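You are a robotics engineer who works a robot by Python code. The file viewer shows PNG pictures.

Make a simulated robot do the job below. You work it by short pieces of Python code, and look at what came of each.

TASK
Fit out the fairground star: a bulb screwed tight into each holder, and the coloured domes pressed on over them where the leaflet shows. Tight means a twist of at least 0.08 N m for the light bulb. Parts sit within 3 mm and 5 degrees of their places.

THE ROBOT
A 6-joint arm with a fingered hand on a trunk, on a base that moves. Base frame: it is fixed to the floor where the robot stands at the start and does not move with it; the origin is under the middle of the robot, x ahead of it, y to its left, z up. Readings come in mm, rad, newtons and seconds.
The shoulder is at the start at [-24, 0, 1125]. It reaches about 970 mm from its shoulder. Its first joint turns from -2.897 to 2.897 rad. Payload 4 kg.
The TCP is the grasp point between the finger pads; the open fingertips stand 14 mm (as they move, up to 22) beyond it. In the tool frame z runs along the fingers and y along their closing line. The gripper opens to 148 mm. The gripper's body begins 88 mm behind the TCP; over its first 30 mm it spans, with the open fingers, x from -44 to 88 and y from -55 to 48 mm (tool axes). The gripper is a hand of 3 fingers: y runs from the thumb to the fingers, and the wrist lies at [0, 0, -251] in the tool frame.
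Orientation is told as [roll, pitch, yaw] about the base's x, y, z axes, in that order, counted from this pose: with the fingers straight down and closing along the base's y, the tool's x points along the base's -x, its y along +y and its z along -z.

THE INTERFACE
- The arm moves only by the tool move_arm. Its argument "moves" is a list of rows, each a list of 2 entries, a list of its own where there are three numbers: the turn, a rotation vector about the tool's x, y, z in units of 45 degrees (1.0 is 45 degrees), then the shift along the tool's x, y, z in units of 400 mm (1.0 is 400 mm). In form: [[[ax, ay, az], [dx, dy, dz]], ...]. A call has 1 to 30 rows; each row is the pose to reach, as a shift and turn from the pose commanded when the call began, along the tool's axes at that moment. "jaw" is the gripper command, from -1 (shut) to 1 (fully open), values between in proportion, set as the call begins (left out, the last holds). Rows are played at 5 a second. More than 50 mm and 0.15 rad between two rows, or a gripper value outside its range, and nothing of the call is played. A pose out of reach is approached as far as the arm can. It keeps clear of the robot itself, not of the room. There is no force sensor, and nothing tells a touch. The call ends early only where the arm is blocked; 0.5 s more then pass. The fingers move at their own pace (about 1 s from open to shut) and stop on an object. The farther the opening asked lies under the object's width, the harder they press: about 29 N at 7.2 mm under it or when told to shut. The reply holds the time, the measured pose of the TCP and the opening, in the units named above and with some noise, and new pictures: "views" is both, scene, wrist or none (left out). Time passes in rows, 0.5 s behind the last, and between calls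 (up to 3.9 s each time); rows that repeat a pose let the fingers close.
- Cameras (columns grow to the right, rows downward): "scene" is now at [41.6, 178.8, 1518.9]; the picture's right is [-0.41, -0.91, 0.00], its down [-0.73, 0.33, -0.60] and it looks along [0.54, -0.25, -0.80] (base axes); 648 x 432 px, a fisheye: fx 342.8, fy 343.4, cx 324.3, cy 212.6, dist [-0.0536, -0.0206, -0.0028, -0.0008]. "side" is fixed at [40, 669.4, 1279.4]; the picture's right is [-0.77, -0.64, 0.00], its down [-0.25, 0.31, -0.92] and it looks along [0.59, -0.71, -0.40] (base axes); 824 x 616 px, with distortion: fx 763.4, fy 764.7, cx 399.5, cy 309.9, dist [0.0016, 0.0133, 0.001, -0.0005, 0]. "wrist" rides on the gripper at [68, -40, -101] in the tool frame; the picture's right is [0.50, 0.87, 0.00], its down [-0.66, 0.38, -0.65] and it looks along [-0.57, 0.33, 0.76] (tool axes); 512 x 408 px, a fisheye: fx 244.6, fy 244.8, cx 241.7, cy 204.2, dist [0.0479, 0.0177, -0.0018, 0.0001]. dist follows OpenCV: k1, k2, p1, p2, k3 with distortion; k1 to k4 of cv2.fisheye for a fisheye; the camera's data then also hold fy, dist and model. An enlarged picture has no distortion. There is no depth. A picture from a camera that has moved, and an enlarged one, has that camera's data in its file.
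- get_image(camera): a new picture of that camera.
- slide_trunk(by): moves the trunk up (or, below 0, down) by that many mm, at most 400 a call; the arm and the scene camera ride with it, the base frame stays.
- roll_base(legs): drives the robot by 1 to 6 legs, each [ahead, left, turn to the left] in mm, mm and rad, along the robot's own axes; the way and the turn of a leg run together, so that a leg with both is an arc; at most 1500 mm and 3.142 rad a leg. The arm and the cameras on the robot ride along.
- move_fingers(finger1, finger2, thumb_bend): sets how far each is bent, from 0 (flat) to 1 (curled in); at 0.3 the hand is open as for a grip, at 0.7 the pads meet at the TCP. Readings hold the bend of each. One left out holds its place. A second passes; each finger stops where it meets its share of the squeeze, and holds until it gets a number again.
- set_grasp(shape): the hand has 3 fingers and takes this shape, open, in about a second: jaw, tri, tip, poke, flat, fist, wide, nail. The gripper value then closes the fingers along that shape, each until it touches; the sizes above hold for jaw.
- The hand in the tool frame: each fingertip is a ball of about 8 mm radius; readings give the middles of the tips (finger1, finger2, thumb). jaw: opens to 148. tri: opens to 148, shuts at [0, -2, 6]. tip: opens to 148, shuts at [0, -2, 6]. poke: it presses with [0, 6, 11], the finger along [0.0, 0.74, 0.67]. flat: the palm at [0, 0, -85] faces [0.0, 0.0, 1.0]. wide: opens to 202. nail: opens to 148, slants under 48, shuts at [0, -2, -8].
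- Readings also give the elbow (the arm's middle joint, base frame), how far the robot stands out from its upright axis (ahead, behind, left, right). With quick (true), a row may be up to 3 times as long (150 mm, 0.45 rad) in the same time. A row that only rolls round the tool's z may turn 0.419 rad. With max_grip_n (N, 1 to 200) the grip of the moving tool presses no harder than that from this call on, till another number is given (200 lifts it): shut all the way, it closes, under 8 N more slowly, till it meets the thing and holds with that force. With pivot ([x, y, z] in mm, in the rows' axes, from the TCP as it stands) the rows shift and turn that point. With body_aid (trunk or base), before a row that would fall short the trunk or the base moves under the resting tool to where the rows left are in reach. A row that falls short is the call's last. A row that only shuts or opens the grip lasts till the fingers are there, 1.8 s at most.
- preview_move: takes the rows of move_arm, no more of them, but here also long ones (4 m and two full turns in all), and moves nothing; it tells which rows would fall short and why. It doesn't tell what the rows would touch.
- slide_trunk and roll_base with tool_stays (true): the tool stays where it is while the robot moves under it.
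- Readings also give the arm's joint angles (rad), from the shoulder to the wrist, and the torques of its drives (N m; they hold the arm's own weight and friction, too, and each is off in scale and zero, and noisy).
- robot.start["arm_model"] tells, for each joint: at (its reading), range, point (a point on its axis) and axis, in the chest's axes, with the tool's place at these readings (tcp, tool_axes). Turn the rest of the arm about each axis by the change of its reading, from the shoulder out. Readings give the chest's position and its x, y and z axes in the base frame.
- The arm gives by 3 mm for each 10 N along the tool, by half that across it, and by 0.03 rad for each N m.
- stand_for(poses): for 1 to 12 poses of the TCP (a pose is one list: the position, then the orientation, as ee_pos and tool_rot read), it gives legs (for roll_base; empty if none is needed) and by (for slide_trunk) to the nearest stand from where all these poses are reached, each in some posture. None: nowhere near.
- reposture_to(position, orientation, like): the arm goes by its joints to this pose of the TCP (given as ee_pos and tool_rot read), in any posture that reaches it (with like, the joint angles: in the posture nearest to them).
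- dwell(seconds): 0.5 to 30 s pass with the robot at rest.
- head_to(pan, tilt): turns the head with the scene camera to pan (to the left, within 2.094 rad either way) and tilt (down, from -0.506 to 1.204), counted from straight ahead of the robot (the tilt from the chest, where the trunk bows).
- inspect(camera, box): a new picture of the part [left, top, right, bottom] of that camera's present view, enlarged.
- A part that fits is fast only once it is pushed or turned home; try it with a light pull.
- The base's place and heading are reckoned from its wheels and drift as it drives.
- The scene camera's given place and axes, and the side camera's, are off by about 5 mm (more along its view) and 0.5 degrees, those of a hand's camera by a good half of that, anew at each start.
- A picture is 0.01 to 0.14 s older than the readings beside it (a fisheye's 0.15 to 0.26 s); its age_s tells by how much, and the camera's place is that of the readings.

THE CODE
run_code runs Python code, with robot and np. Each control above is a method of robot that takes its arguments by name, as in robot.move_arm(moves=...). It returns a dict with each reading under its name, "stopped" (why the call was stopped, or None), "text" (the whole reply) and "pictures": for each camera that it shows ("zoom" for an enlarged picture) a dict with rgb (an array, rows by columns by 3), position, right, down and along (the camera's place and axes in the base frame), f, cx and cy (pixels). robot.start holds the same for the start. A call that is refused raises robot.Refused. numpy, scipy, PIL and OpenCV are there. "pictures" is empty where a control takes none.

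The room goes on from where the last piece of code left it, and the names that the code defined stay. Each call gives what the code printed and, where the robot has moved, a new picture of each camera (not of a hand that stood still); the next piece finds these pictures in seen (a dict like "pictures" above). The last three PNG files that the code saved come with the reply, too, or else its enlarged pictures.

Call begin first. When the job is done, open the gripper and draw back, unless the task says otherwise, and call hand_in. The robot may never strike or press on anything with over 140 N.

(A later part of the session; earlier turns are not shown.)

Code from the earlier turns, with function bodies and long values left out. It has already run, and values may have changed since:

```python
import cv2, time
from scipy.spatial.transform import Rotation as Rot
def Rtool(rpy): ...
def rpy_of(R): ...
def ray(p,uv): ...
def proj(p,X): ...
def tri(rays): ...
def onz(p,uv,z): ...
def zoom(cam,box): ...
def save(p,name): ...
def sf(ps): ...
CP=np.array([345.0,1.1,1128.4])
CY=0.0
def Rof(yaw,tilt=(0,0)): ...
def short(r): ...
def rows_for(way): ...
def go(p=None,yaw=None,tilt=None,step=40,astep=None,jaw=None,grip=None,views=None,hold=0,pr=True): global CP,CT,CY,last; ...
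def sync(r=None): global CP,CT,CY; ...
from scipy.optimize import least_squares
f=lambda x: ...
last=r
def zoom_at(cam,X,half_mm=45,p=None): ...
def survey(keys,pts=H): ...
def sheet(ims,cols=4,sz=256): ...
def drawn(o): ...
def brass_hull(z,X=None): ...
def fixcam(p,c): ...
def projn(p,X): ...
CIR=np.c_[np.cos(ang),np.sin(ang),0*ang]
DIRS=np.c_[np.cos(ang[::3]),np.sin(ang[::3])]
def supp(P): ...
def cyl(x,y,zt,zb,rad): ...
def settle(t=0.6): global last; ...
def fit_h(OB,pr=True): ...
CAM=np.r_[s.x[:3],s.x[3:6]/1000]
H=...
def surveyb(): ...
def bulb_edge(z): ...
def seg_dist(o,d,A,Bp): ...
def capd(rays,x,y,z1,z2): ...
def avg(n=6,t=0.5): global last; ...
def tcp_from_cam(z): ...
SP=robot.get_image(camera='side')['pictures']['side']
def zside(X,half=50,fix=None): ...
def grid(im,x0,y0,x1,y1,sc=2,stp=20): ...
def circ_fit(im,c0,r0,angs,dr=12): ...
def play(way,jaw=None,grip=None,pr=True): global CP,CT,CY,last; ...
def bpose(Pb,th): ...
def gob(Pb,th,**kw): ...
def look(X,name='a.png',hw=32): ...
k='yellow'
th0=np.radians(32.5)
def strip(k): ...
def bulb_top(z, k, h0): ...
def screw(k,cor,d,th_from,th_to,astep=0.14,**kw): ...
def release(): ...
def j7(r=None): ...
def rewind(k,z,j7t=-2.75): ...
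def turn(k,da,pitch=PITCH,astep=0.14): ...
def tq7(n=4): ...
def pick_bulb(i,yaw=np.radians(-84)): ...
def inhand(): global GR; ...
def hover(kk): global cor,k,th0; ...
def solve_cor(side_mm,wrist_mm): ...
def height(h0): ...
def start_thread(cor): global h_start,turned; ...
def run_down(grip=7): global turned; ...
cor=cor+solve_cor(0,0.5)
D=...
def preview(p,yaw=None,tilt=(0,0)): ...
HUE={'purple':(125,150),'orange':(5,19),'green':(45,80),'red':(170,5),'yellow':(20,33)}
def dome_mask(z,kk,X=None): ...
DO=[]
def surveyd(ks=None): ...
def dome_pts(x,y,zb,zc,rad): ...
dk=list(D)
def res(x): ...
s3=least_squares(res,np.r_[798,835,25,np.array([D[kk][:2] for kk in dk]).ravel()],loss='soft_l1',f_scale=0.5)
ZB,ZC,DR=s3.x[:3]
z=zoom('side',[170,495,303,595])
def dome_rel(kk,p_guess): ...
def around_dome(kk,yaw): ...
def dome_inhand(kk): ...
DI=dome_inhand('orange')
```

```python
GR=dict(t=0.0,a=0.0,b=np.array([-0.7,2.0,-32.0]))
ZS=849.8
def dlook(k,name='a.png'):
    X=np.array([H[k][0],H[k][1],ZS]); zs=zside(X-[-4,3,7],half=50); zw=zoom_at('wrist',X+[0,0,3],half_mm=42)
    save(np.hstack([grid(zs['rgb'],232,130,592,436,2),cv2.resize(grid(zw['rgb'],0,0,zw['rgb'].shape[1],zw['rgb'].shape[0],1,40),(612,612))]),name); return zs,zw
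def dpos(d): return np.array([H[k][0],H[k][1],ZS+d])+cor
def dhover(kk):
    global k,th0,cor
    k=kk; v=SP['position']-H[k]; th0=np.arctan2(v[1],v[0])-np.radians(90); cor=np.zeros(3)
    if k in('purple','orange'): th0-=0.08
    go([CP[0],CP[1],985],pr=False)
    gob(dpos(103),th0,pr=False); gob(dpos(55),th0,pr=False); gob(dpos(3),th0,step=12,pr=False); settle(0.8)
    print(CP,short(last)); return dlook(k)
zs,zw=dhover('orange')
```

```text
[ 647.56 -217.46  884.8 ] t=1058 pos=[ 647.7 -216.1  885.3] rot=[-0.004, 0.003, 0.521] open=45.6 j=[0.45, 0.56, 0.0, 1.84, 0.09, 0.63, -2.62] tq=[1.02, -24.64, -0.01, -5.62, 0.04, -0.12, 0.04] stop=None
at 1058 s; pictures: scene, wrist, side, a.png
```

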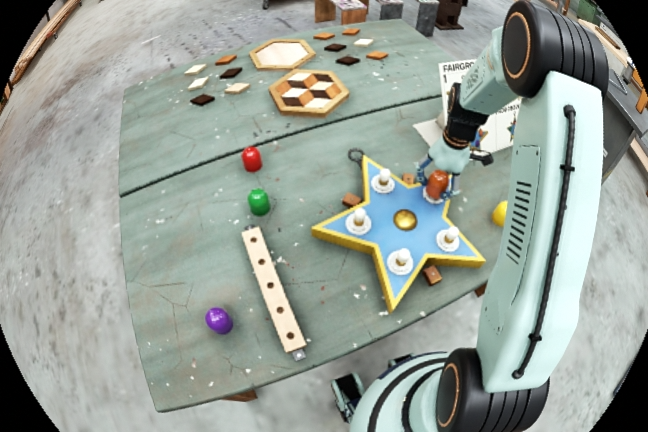

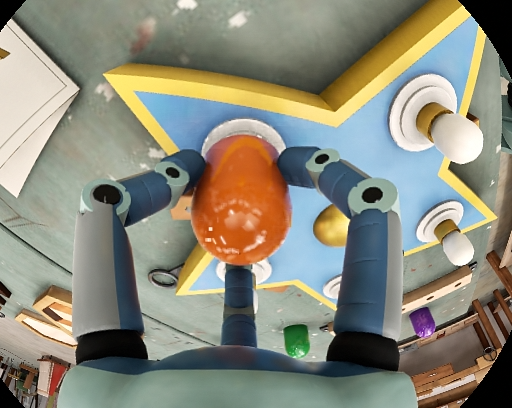

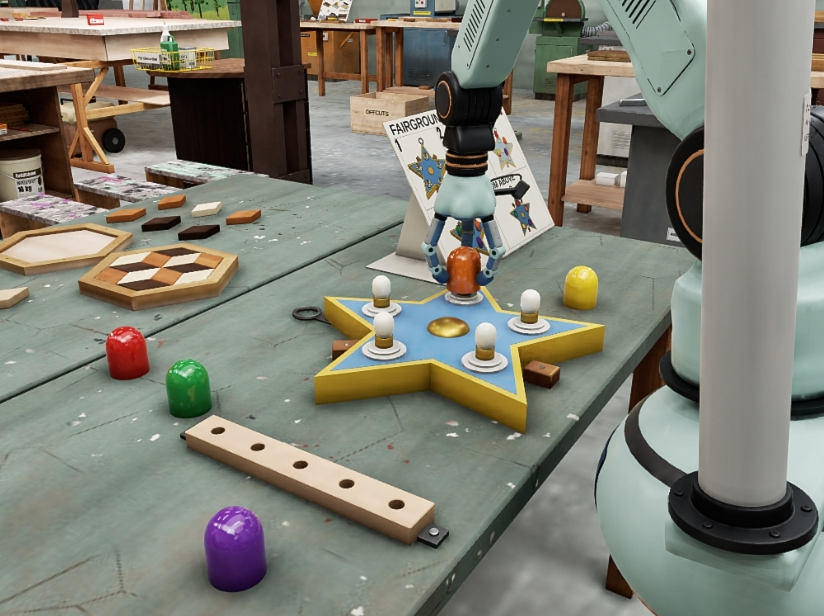

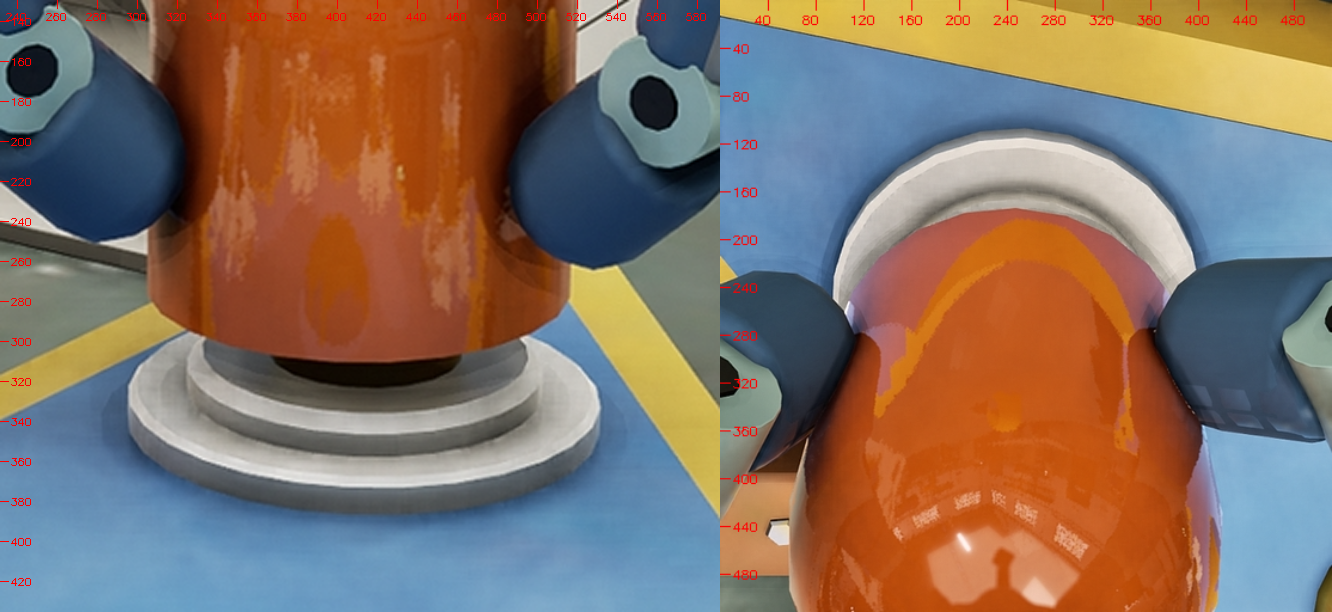

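```python
GR['b'][2]=-26.5
cor=solve_cor(-1.0,-1.1); print(cor)
gob(dpos(1.5),th0,step=3); settle(0.8); zs,zw=dlook(k)
```

```text
[-1.24  0.05 -0.  ]
t=1059 pos=[ 647.3 -216.8  877.3] rot=[-0.004, 0.003, 0.521] open=44.9 j=[0.45, 0.57, 0.0, 1.84, 0.09, 0.61, -2.62] tq=[0.97, -24.84, -0.13, -5.46, 0.04, -0.21, 0.07] stop=None
at 1059 s; pictures: scene, wrist, side, a.png
```

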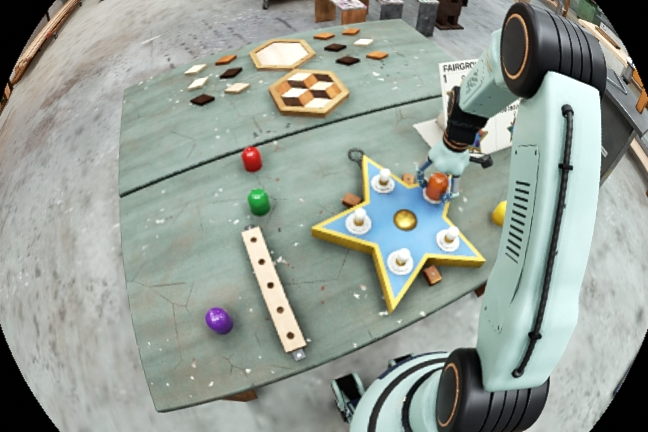

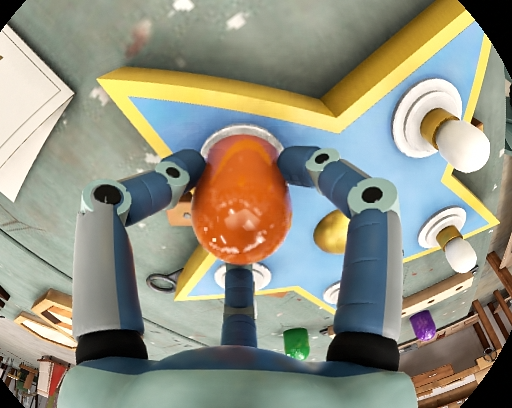

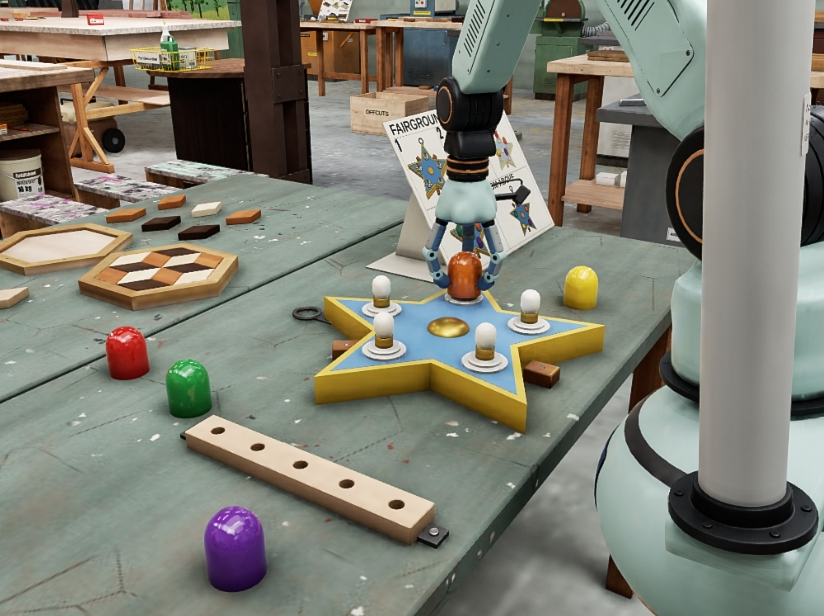

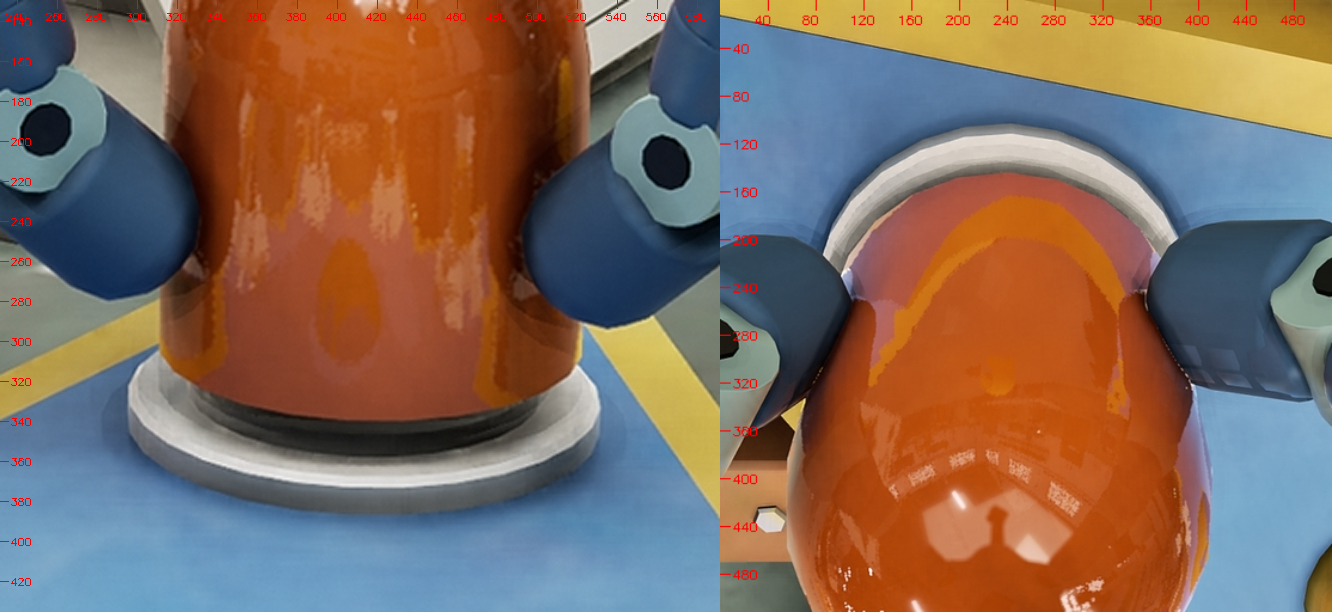

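```python
def rim_y(k):
    X=np.array([H[k][0],H[k][1],ZS]); z=zside(X-[-4,3,7],half=50)
    hsv=cv2.cvtColor(z['rgb'],cv2.COLOR_RGB2HSV).astype(int); a,b=HUE[k]
    hm=((hsv[...,0]>=a-6)&(hsv[...,0]<=b+3)) if a<b else ((hsv[...,0]>=a-6)|(hsv[...,0]<=b+3))
    m=(hm&(hsv[...,1]>70)&(hsv[...,2]>30))[:,395:435].mean(1)>0.6
    ys=np.where(m[:410])[0]; v=H[k]-SP['position']; sc=z['f']/np.linalg.norm(v)*np.hypot(v[0],v[1])/np.linalg.norm(v)
    return ys.max(),sc,z
def lever(): return np.hypot(CP[0]-200,CP[1])/1000
cor=cor+solve_cor(0.5,0)
t_free=tq7(4); y0,sc,z=rim_y(k); ims=[]
for d in [0,-1.5,-3,-4.5,-6,-7.5,-9]:
    gob(dpos(d),th0,step=1.5,pr=False); t=tq7(3); y,sc,z=rim_y(k)
    print(d,'rim down',round((y-y0)/sc,1),y,'ee-cmd',np.array(last['ee_pos'])-CP,'F~',round((t[1]-t_free[1])/lever(),1),t,last['opening']); ims.append(z['rgb'][230:400,270:560])
save(np.vstack([np.hstack(ims[:4]),np.hstack(ims[4:]+[ims[0]*0])]),'a.png')
```

```text
0 rim down 1.3 346 ee-cmd [ 0.01 -0.06  0.7 ] F~ 0.1 [  1.07 -24.67  -0.02  -5.58   0.04  -0.11   0.05] 45.3
-1.5 rim down 2.6 351 ee-cmd [0.01 0.44 0.6 ] F~ -0.0 [  1.12 -24.72  -0.21  -5.61   0.06  -0.12   0.06] 45.9
-3 rim down 4.7 359 ee-cmd [0.21 0.14 0.9 ] F~ -0.2 [  1.08 -24.79  -0.19  -5.38   0.06  -0.     0.05] 46.0
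-4.5 rim down 6.3 365 ee-cmd [ 1.31 -0.26  0.4 ] F~ 0.9 [  1.   -24.28  -0.1   -5.3    0.04  -0.06   0.04] 45.9
-6 rim down 6.3 365 ee-cmd [0.41 0.44 1.8 ] F~ 3.7 [  0.33 -22.89  -0.05  -4.62   0.15   0.06   0.06] 46.7
-7.5 rim down 6.1 364 ee-cmd [1.01 0.14 3.  ] F~ 9.7 [  0.37 -19.9   -0.06  -3.15   0.13   0.33   0.09] 46.8
-9 rim down 6.1 364 ee-cmd [1.61 0.24 4.6 ] F~ 13.4 [  0.67 -18.08  -0.1   -2.35   0.06   0.42   0.09] 46.7
at 1075 s; pictures: scene, wrist, side, a.png
```

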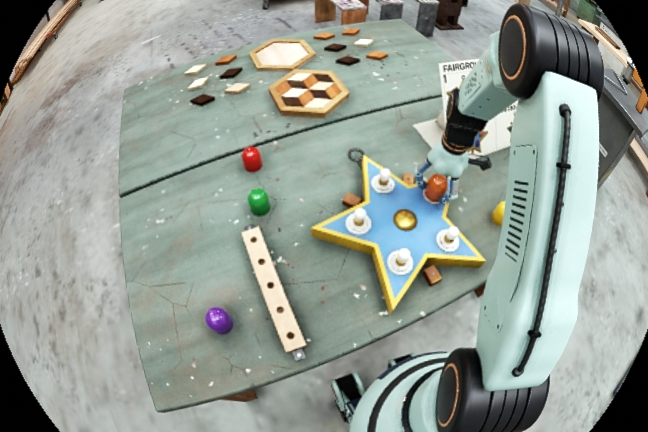

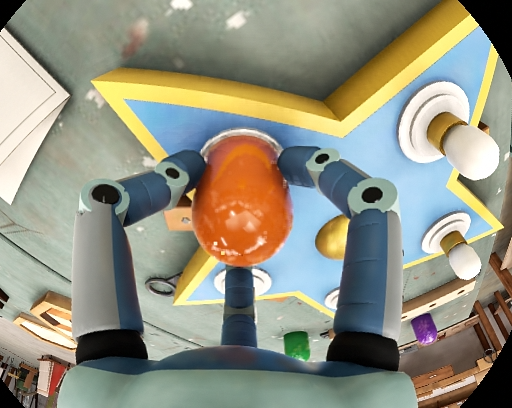

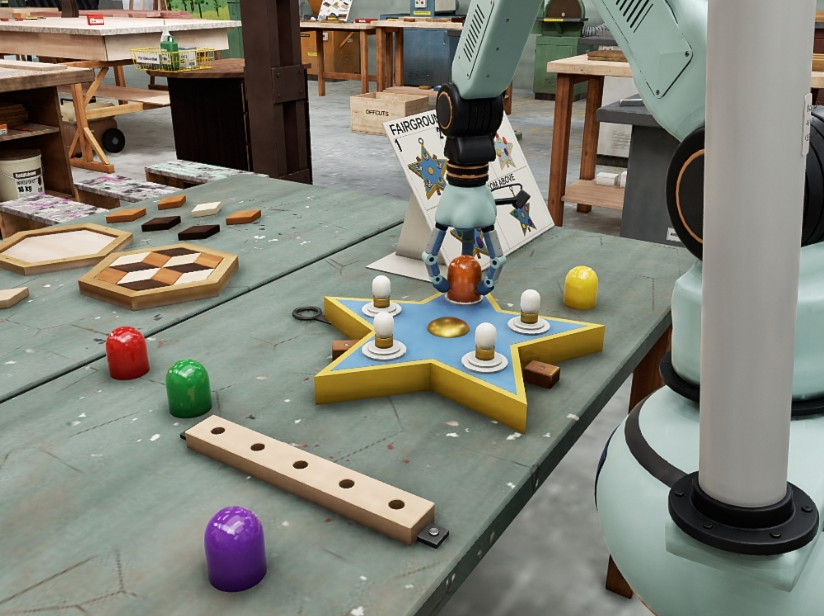

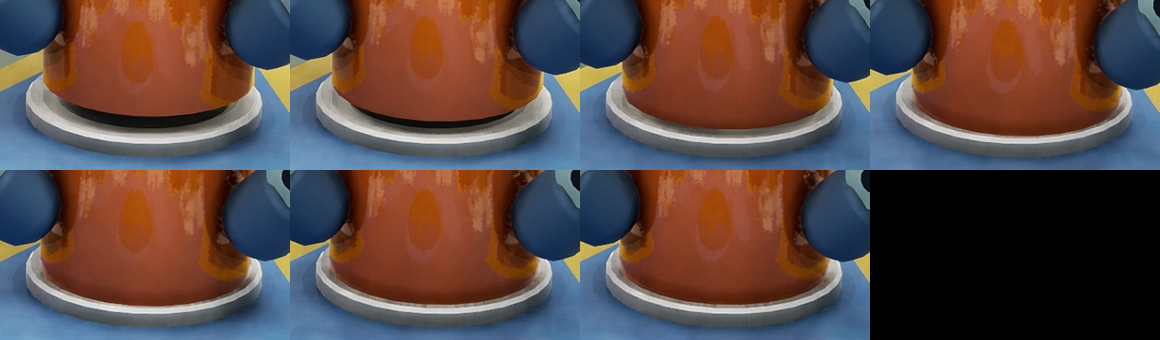

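```python
ims=[]
for d in [-6,-4.5,-3.5,-2.5]:
    gob(dpos(d),th0,step=1.5,pr=False); t=tq7(3); y,sc,z=rim_y(k)
    print(d,'rim down',round((y-y0)/sc,1),y,'ee-cmd',np.array(last['ee_pos'])-CP,'F~',round((t[1]-t_free[1])/lever(),1),t,last['opening']); ims.append(cv2.resize(z['rgb'][230:400,270:560],None,fx=2,fy=2,interpolation=cv2.INTER_CUBIC))
save(np.vstack([np.hstack(ims[:2]),np.hstack(ims[2:])]),'a.png')
```

```text
-6 rim down 6.1 364 ee-cmd [1.41 0.54 2.1 ] F~ 5.8 [  0.73 -21.81  -0.19  -3.36   0.08   0.72   0.07] 47.1
-4.5 rim down 6.1 364 ee-cmd [ 1.31  0.34 -0.4 ] F~ 2.9 [  1.   -23.3   -0.12  -3.72   0.04   0.8    0.09] 47.1
-3.5 rim down 6.1 364 ee-cmd [ 1.21  0.34 -1.  ] F~ -2.7 [  1.11 -26.03  -0.17  -4.61   0.05   0.9    0.1 ] 46.9
-2.5 rim down 6.1 364 ee-cmd [ 1.11  0.34 -1.9 ] F~ -3.4 [  1.27 -26.4   -0.15  -4.7    0.01   0.92   0.1 ] 46.9
at 1083 s; pictures: scene, wrist, side, a.png
```

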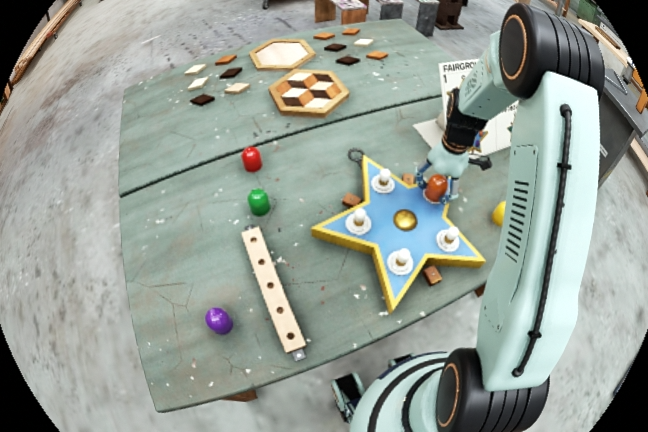

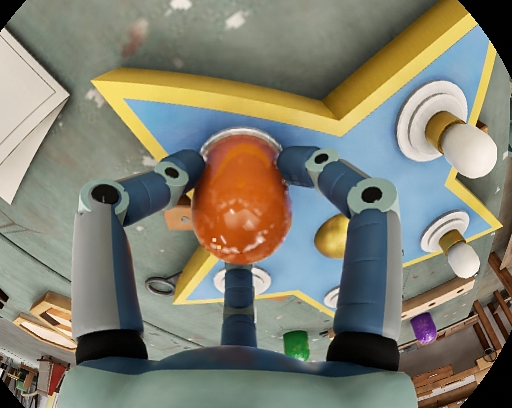

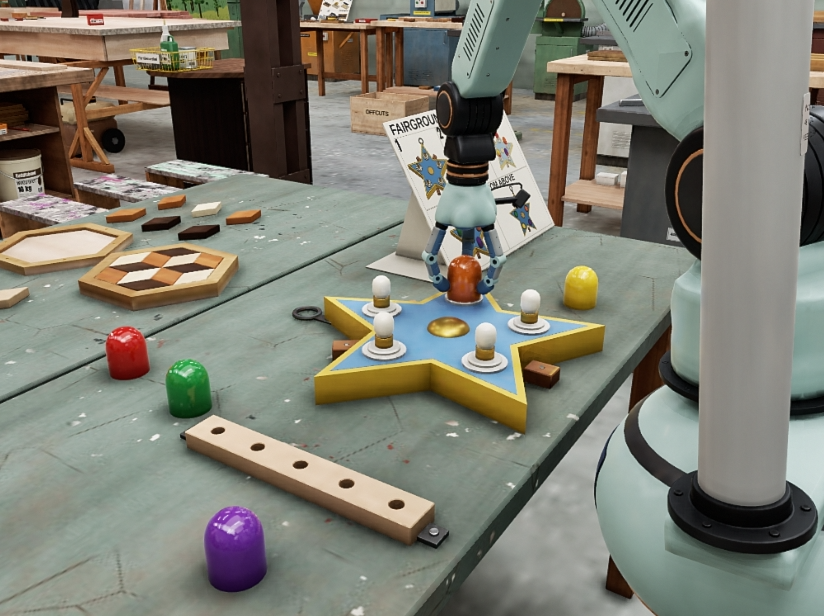

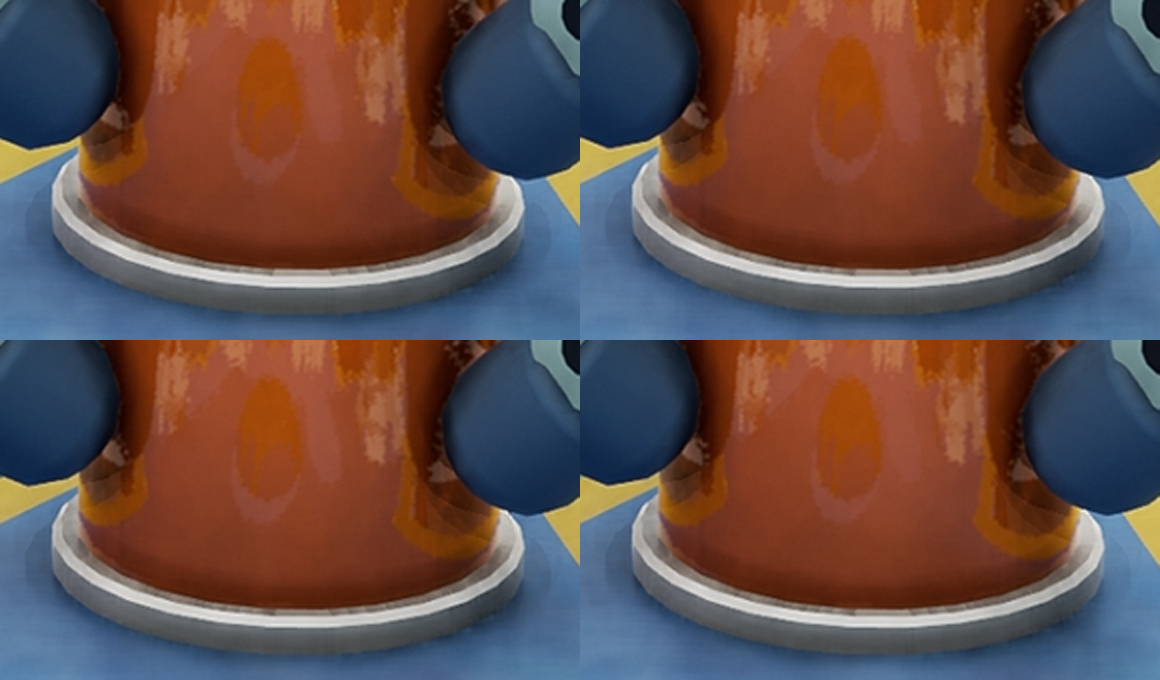

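```python
def dome_leave():
    gob(dpos(-8.5),th0,step=1.5,pr=False); gob(dpos(-5),th0,step=2,pr=False)
    go(jaw=0.0,hold=3,pr=False); go(CP+[0,0,60],step=15,pr=False); go([CP[0],CP[1],985],tilt=(0,0),pr=False); settle()
    y,sc,z=rim_y(k); print(k,'rim after letting go',y); save(z,'c.png')
dome_leave()
ZB,ZC=800.5,839.0
e=around_dome('purple',np.radians(-60))
```

```text
orange rim after letting go 364
dome rel TCP [0.42 1.25 0.  ] ee [-0.75  1.35 -2.9 ] t=1096 pos=[490.5 350.7 825.1] rot=[0.004, -0.003, -1.042] open=74.6 j=[-0.88, 0.65, 0.0, 1.99, -0.26, 0.43, 0.58] tq=[-2.11, -24.12, 0.12, -4.24, 0.06, -0.06, 0.02] stop=None
at 1096 s; pictures: scene, wrist, side, c.png, a.png
```

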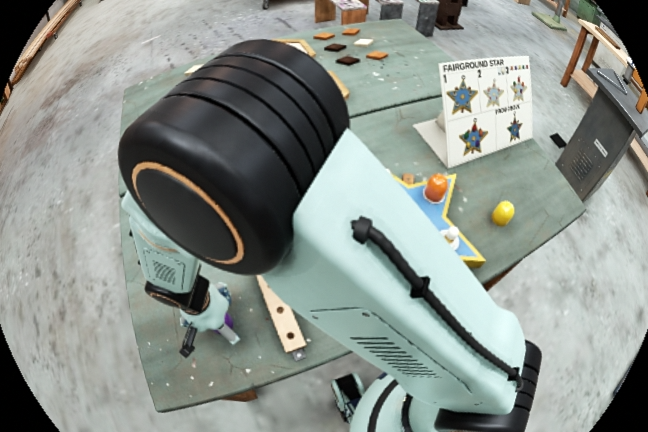

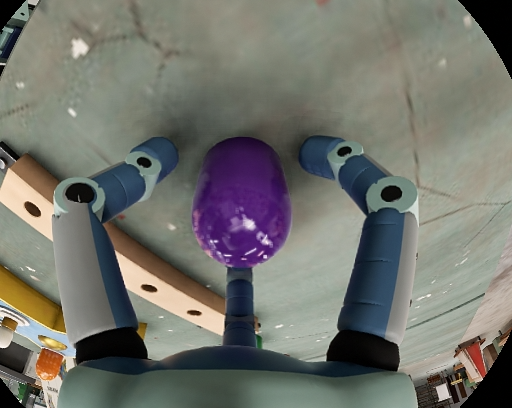

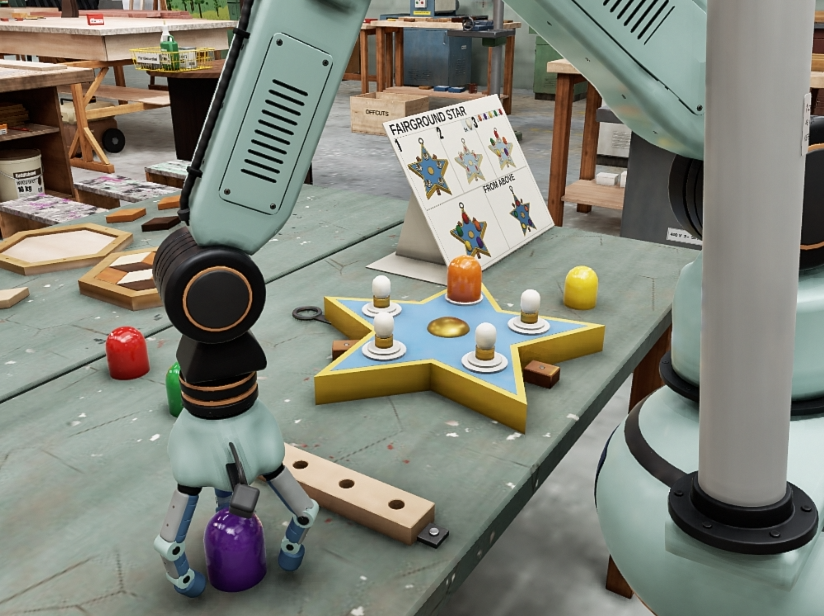

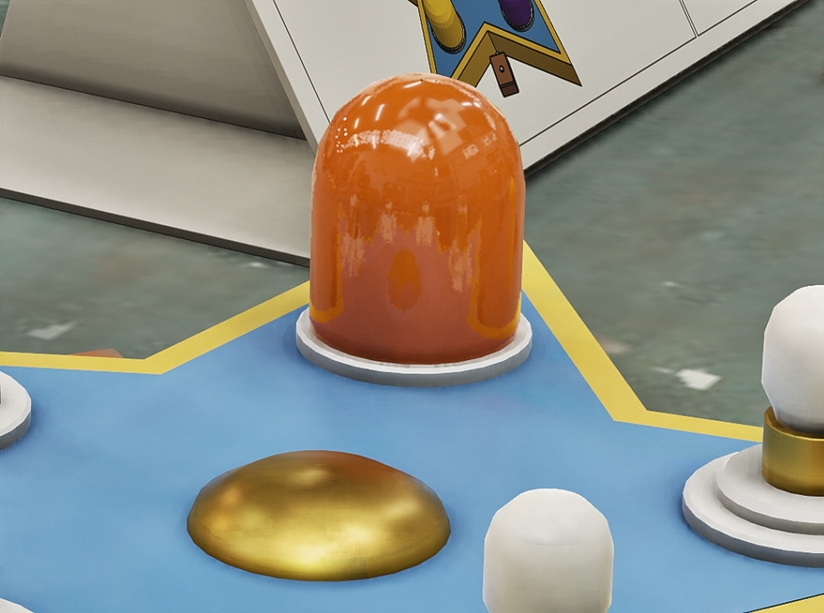

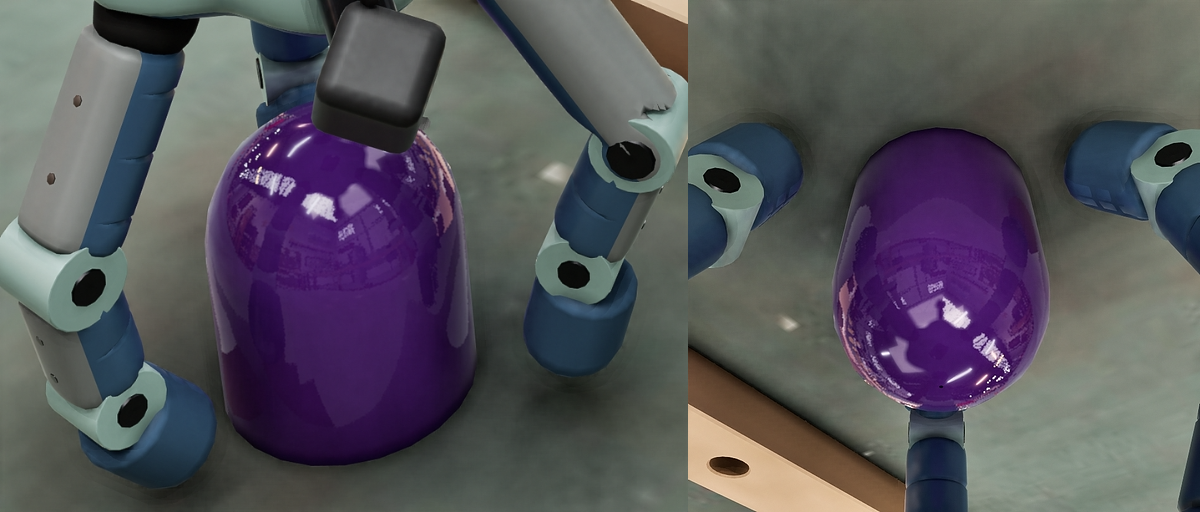

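```python
def dome_grip(e,dz=2.5):
    m=e-Rof(CY)@[0,1.5,0]; m[2]=dz
    go(CP+m,pr=False); settle(); z0=last['ee_pos'][2]
    go(jaw=-1,grip=12,hold=7,pr=False); print(last['opening'],last['fingertips'],z0)
    go(CP+[0,0,20],step=7,pr=False); go([CP[0],CP[1],940],pr=False)
def dome_pose(DI):
    # fit the dome in the tool frame (offset, lean) to the three side views; the fixed camera's offset is free
    def res(x):
        out=[]
        for o in DI:
            P=dome_pts(0,0,0,ZC-ZB,25.5); P=Rot.from_rotvec([x[2],x[3],0]).apply(P)+[x[0],x[1],0]
            P=Rot.from_euler('z',o['y']).apply(P)+o['CP']+[0,0,-27]+x[4]*o['z']['right']+x[5]*o['z']['down']
            out.append((supp(projn(o['z'],P))-supp(o['hull']))/6.0-x[6:22])
        return np.r_[np.concatenate(out),0.2*x[6:22]]
    s=least_squares(res,np.zeros(22),loss='soft_l1',f_scale=0.3); print('offset',s.x[:2],'lean deg',np.degrees(s.x[2:4]),'cam',s.x[4:6]); return s.x
x_or=dome_pose(DI)
dome_grip(e); DI=dome_inhand('purple'); x=dome_pose(DI)
GR=dict(t=0.0,a=0.0,b=np.array([x[0],x[1],-26.5-(x[5]-x_or[5])/0.9])); print(GR)
```

```text
offset [-0.82  1.99] lean deg [ 0.18 -0.05] cam [-0.22  5.92]
47.2 [[27.2, 15.1, 4.5], [-28.5, 16.0, 4.9], [-0.4, -28.0, 4.9]] 828.3
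offset [0.53 4.13] lean deg [-0.3   1.19] cam [-0.68  7.21]
{'t': 0.0, 'a': 0.0, 'b': array([  0.53,   4.13, -27.94])}
at 1111 s; pictures: scene, wrist, side, b.png
```

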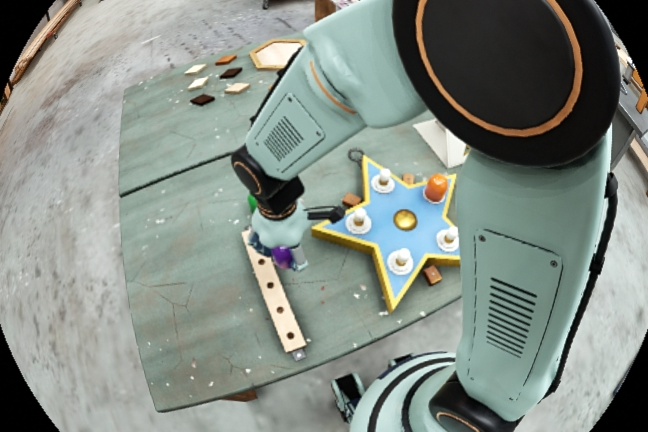

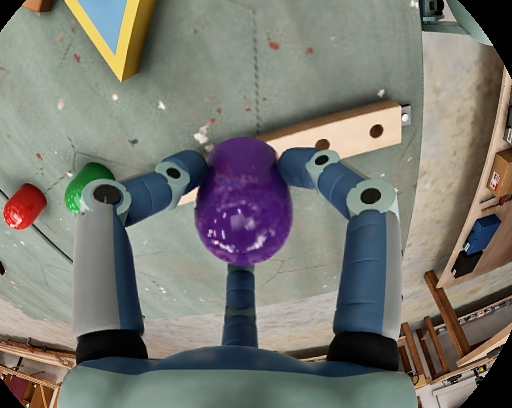

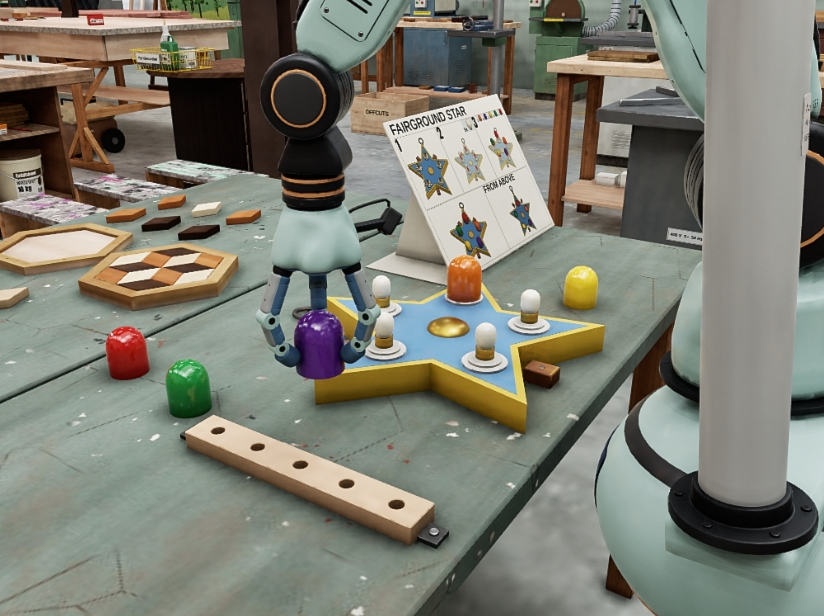

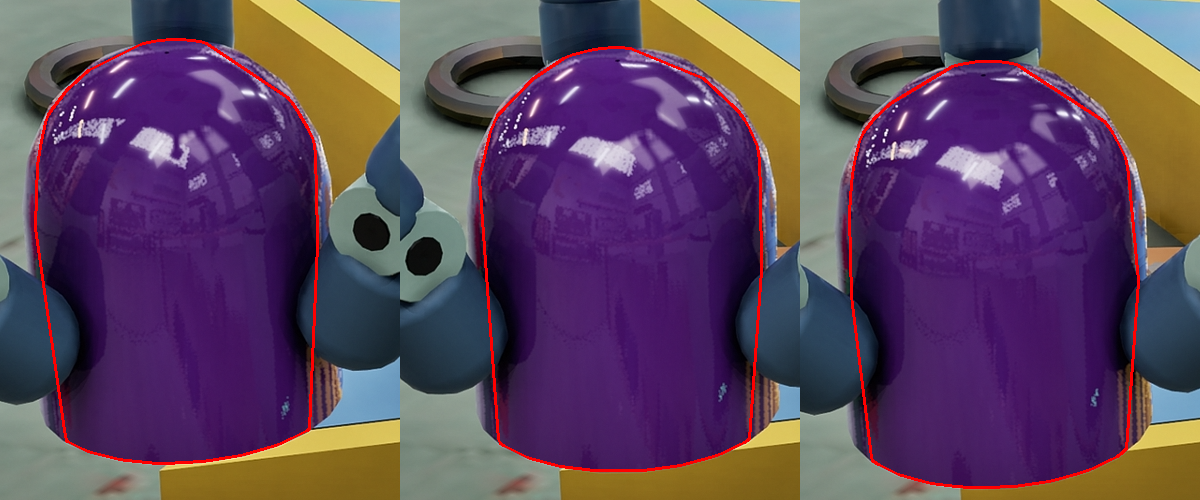

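```python
GR['b'][:2]=[0,3.0]
zs,zw=dhover('purple')
```

```text
[ 518.53 -191.46  880.74] t=1118 pos=[ 518.4 -190.2  880.5] rot=[-0.001, 0.001, 0.43] open=46.1 j=[0.54, 0.37, 0.0, 2.28, 0.18, 0.38, -2.71] tq=[0.87, -18.94, -0.09, -4.23, 0.04, -0.09, 0.04] stop=None
at 1118 s; pictures: scene, wrist, side, a.png
```

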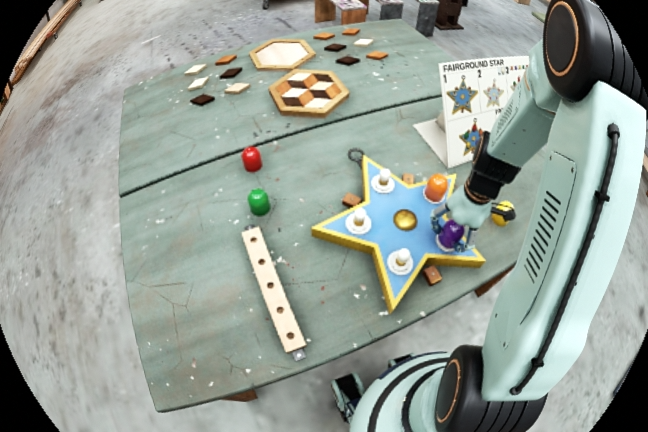

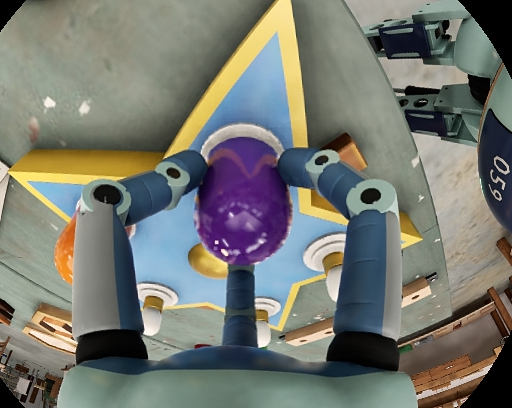

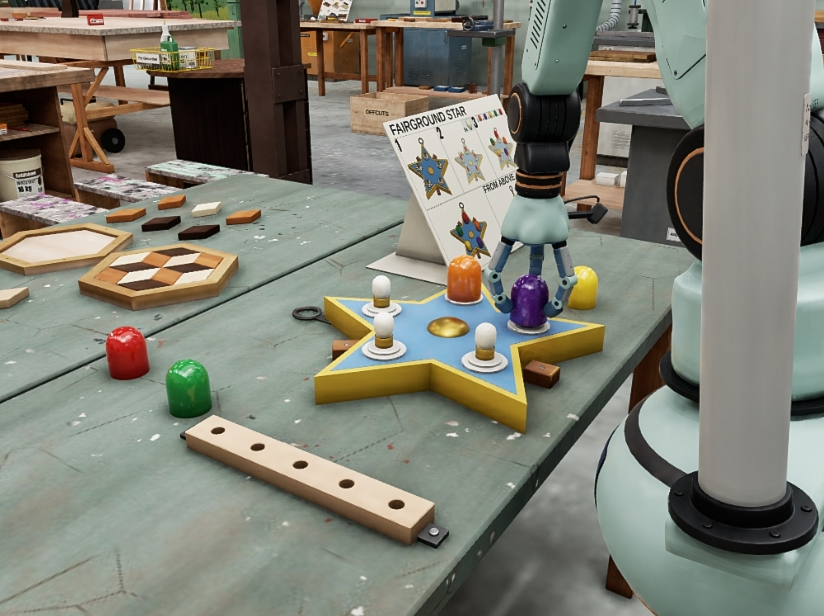

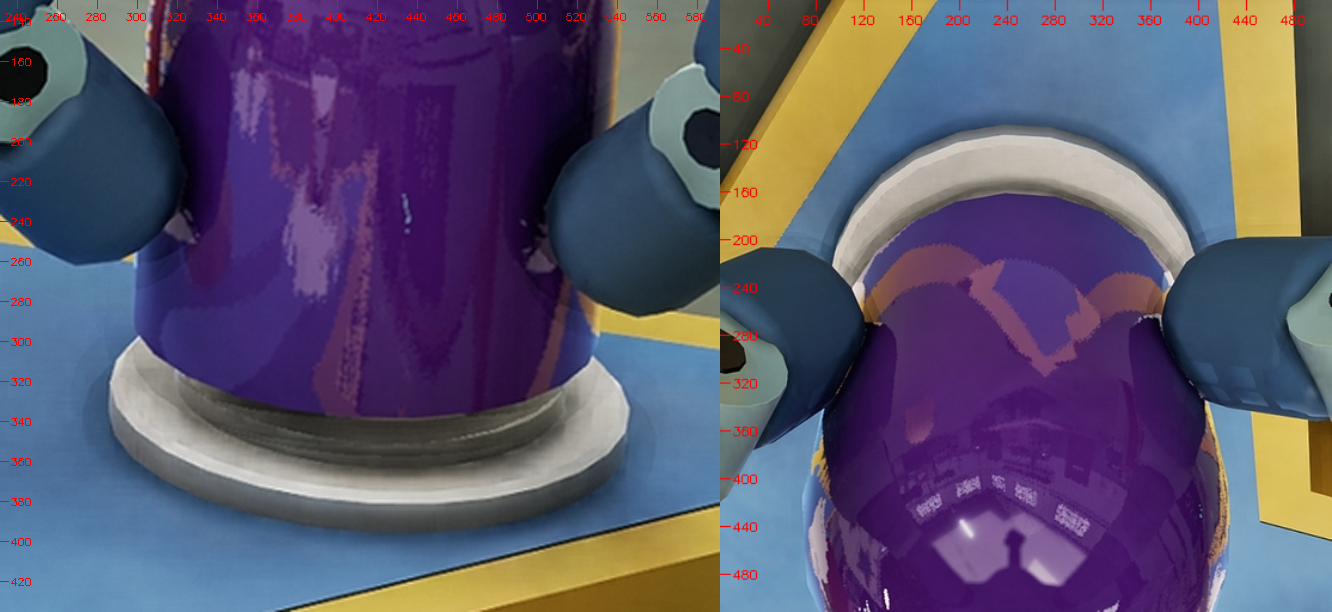

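```python
def dome_press(c):
    global cor
    cor=cor+c; gob(dpos(2),th0,step=2,pr=False)
    t_free=tq7(4); y0,sc,z=rim_y(k); ims=[]; d=2; dc=None; z_free=last['ee_pos'][2]-CP[2]
    def stepto(d):
        gob(dpos(d),th0,step=1.5,pr=False); t=tq7(3); y,sc,z=rim_y(k); F=(t[1]-t_free[1])/lever()
        print(round(d,1),'rim down',round((y-y0)/sc,1),y,'ee-cmd',np.array(last['ee_pos'])-CP,'F~',round(F,1),t[[0,3,4,5]],last['opening']); return F,(y-y0)/sc,y,z
    while d>-13:
        d-=1.5; F,dn,y,z=stepto(d)
        if F>13: break
    ims.append(z); ypress=y; dn0=2-dn
    for dd in [dn0,dn0+1.2,dn0+2.2]:
        F,dn,y,z=stepto(dd)
    ims.append(z); fast=abs(y-ypress)<=1
    print('contact at',dn0,'fast',fast)
    save(np.hstack([cv2.resize(z['rgb'][230:410,262:562],None,fx=2,fy=2,interpolation=cv2.INTER_CUBIC) for z in ims]),'b.png')
    if fast and dn0<-3:
        gob(dpos(dn0-3.5),th0,step=1.5,pr=False); gob(dpos(dn0-0.5),th0,step=2,pr=False)
        go(jaw=0.0,hold=3,pr=False); go(CP+[0,0,60],step=15,pr=False); go([CP[0],CP[1],1000],tilt=(0,0),pr=False); settle()
        y,sc,z=rim_y(k); print(k,'rim after letting go',y); save(z,'c.png'); return True
    return False
ok=dome_press(solve_cor(-0.9,0.5))
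```

```text
0.5 rim down 1.7 345 ee-cmd [ 0.08 -0.25 -0.24] F~ -0.1 [ 0.85 -4.06  0.06 -0.11] 45.9
-1.0 rim down 3.5 352 ee-cmd [ 0.18 -0.55 -0.04] F~ -0.2 [ 0.99 -4.13  0.03 -0.11] 46.5
-2.5 rim down 5.2 359 ee-cmd [ 0.58  0.55 -0.54] F~ -0.8 [ 1.13 -4.42  0.04 -0.39] 46.5
-4.0 rim down 6.9 366 ee-cmd [-0.52 -0.05 -0.44] F~ -0.7 [ 0.99 -4.13  0.05 -0.23] 46.7
-5.5 rim down 7.7 369 ee-cmd [-0.52  0.35 -0.44] F~ 2.8 [ 1.22 -4.34  0.01 -0.61] 46.6
-7.0 rim down 7.7 369 ee-cmd [-0.32  0.45  0.76] F~ 4.4 [ 0.53 -4.44  0.1  -0.82] 46.8
-8.5 rim down 7.9 370 ee-cmd [-0.02  0.35  1.86] F~ 9.1 [ 0.39 -4.16  0.15 -0.97] 47.9
-10.0 rim down 7.9 370 ee-cmd [-1.22  2.05  3.96] F~ 13.4 [ 0.47 -2.73  0.09 -0.47] 48.3
-5.9 rim down 7.7 369 ee-cmd [-0.72 -0.15 -0.13] F~ 1.9 [ 0.75 -4.69  0.14 -0.67] 48.4
-4.7 rim down 7.7 369 ee-cmd [-0.82 -0.05 -1.13] F~ -0.2 [ 0.81 -4.3   0.1  -0.28] 48.4
-3.7 rim down 7.9 370 ee-cmd [-0.62 -0.05 -1.03] F~ -3.4 [ 0.94 -4.58  0.07 -0.2 ] 47.4
contact at -5.9046859380089165 fast True
purple rim after letting go 369
at 1150 s; pictures: scene, wrist, side, b.png, c.png
```

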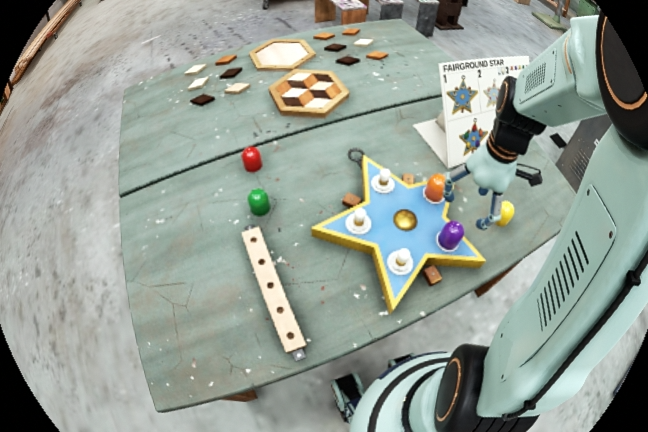

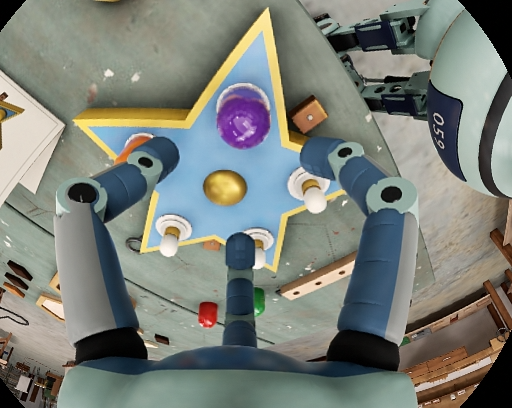

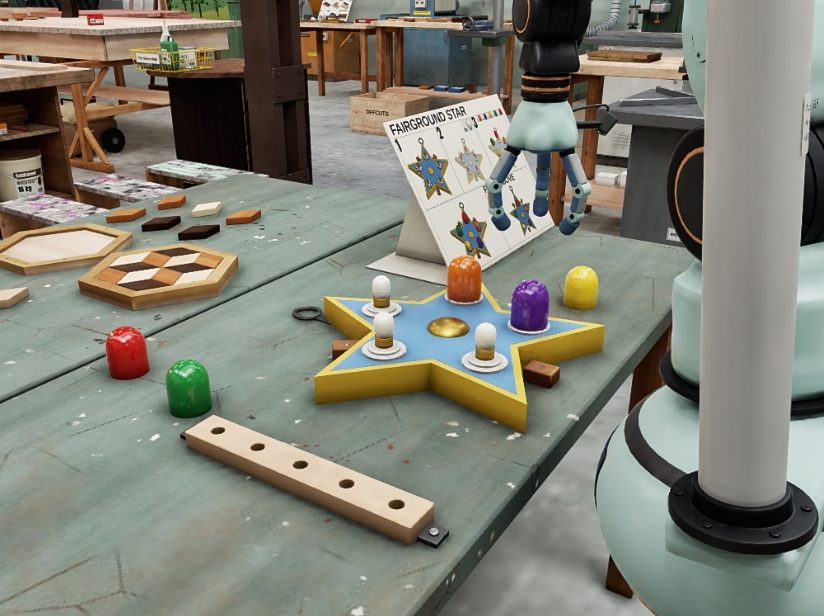

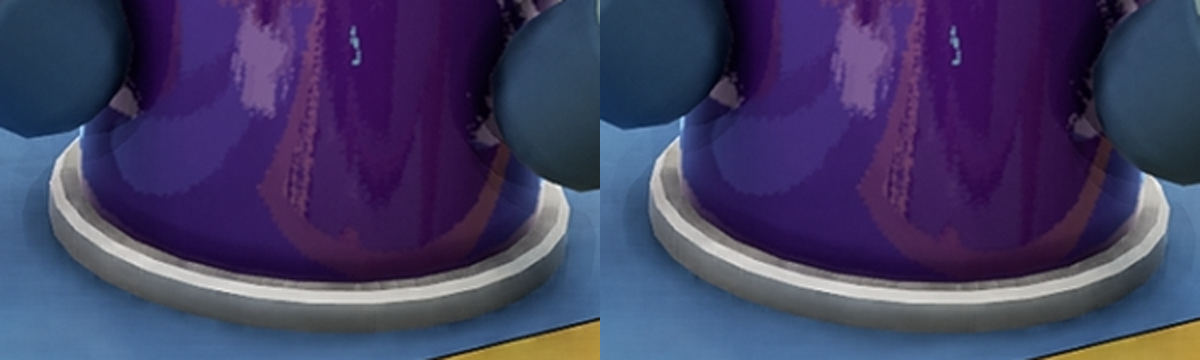

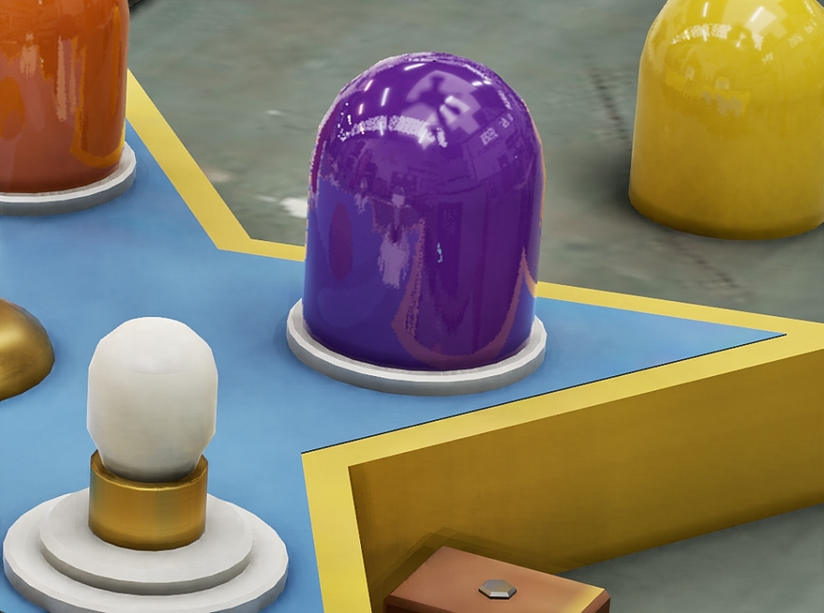

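```python
e=around_dome('yellow',np.radians(-95))
```

```text
dome rel TCP [-2.09  2.96  0.  ] ee [ 0.36 -0.5   0.2 ] t=1158 pos=[ 543.9 -398.1  828.2] rot=[-0.001, -0.001, -1.655] open=73.3 j=[0.85, 0.76, 0.0, 1.72, 0.18, 0.59, -0.92] tq=[2.13, -26.85, -0.13, -5.47, 0.06, -0.03, 0.04] stop=None
at 1157 s; pictures: scene, wrist, side, a.png
```

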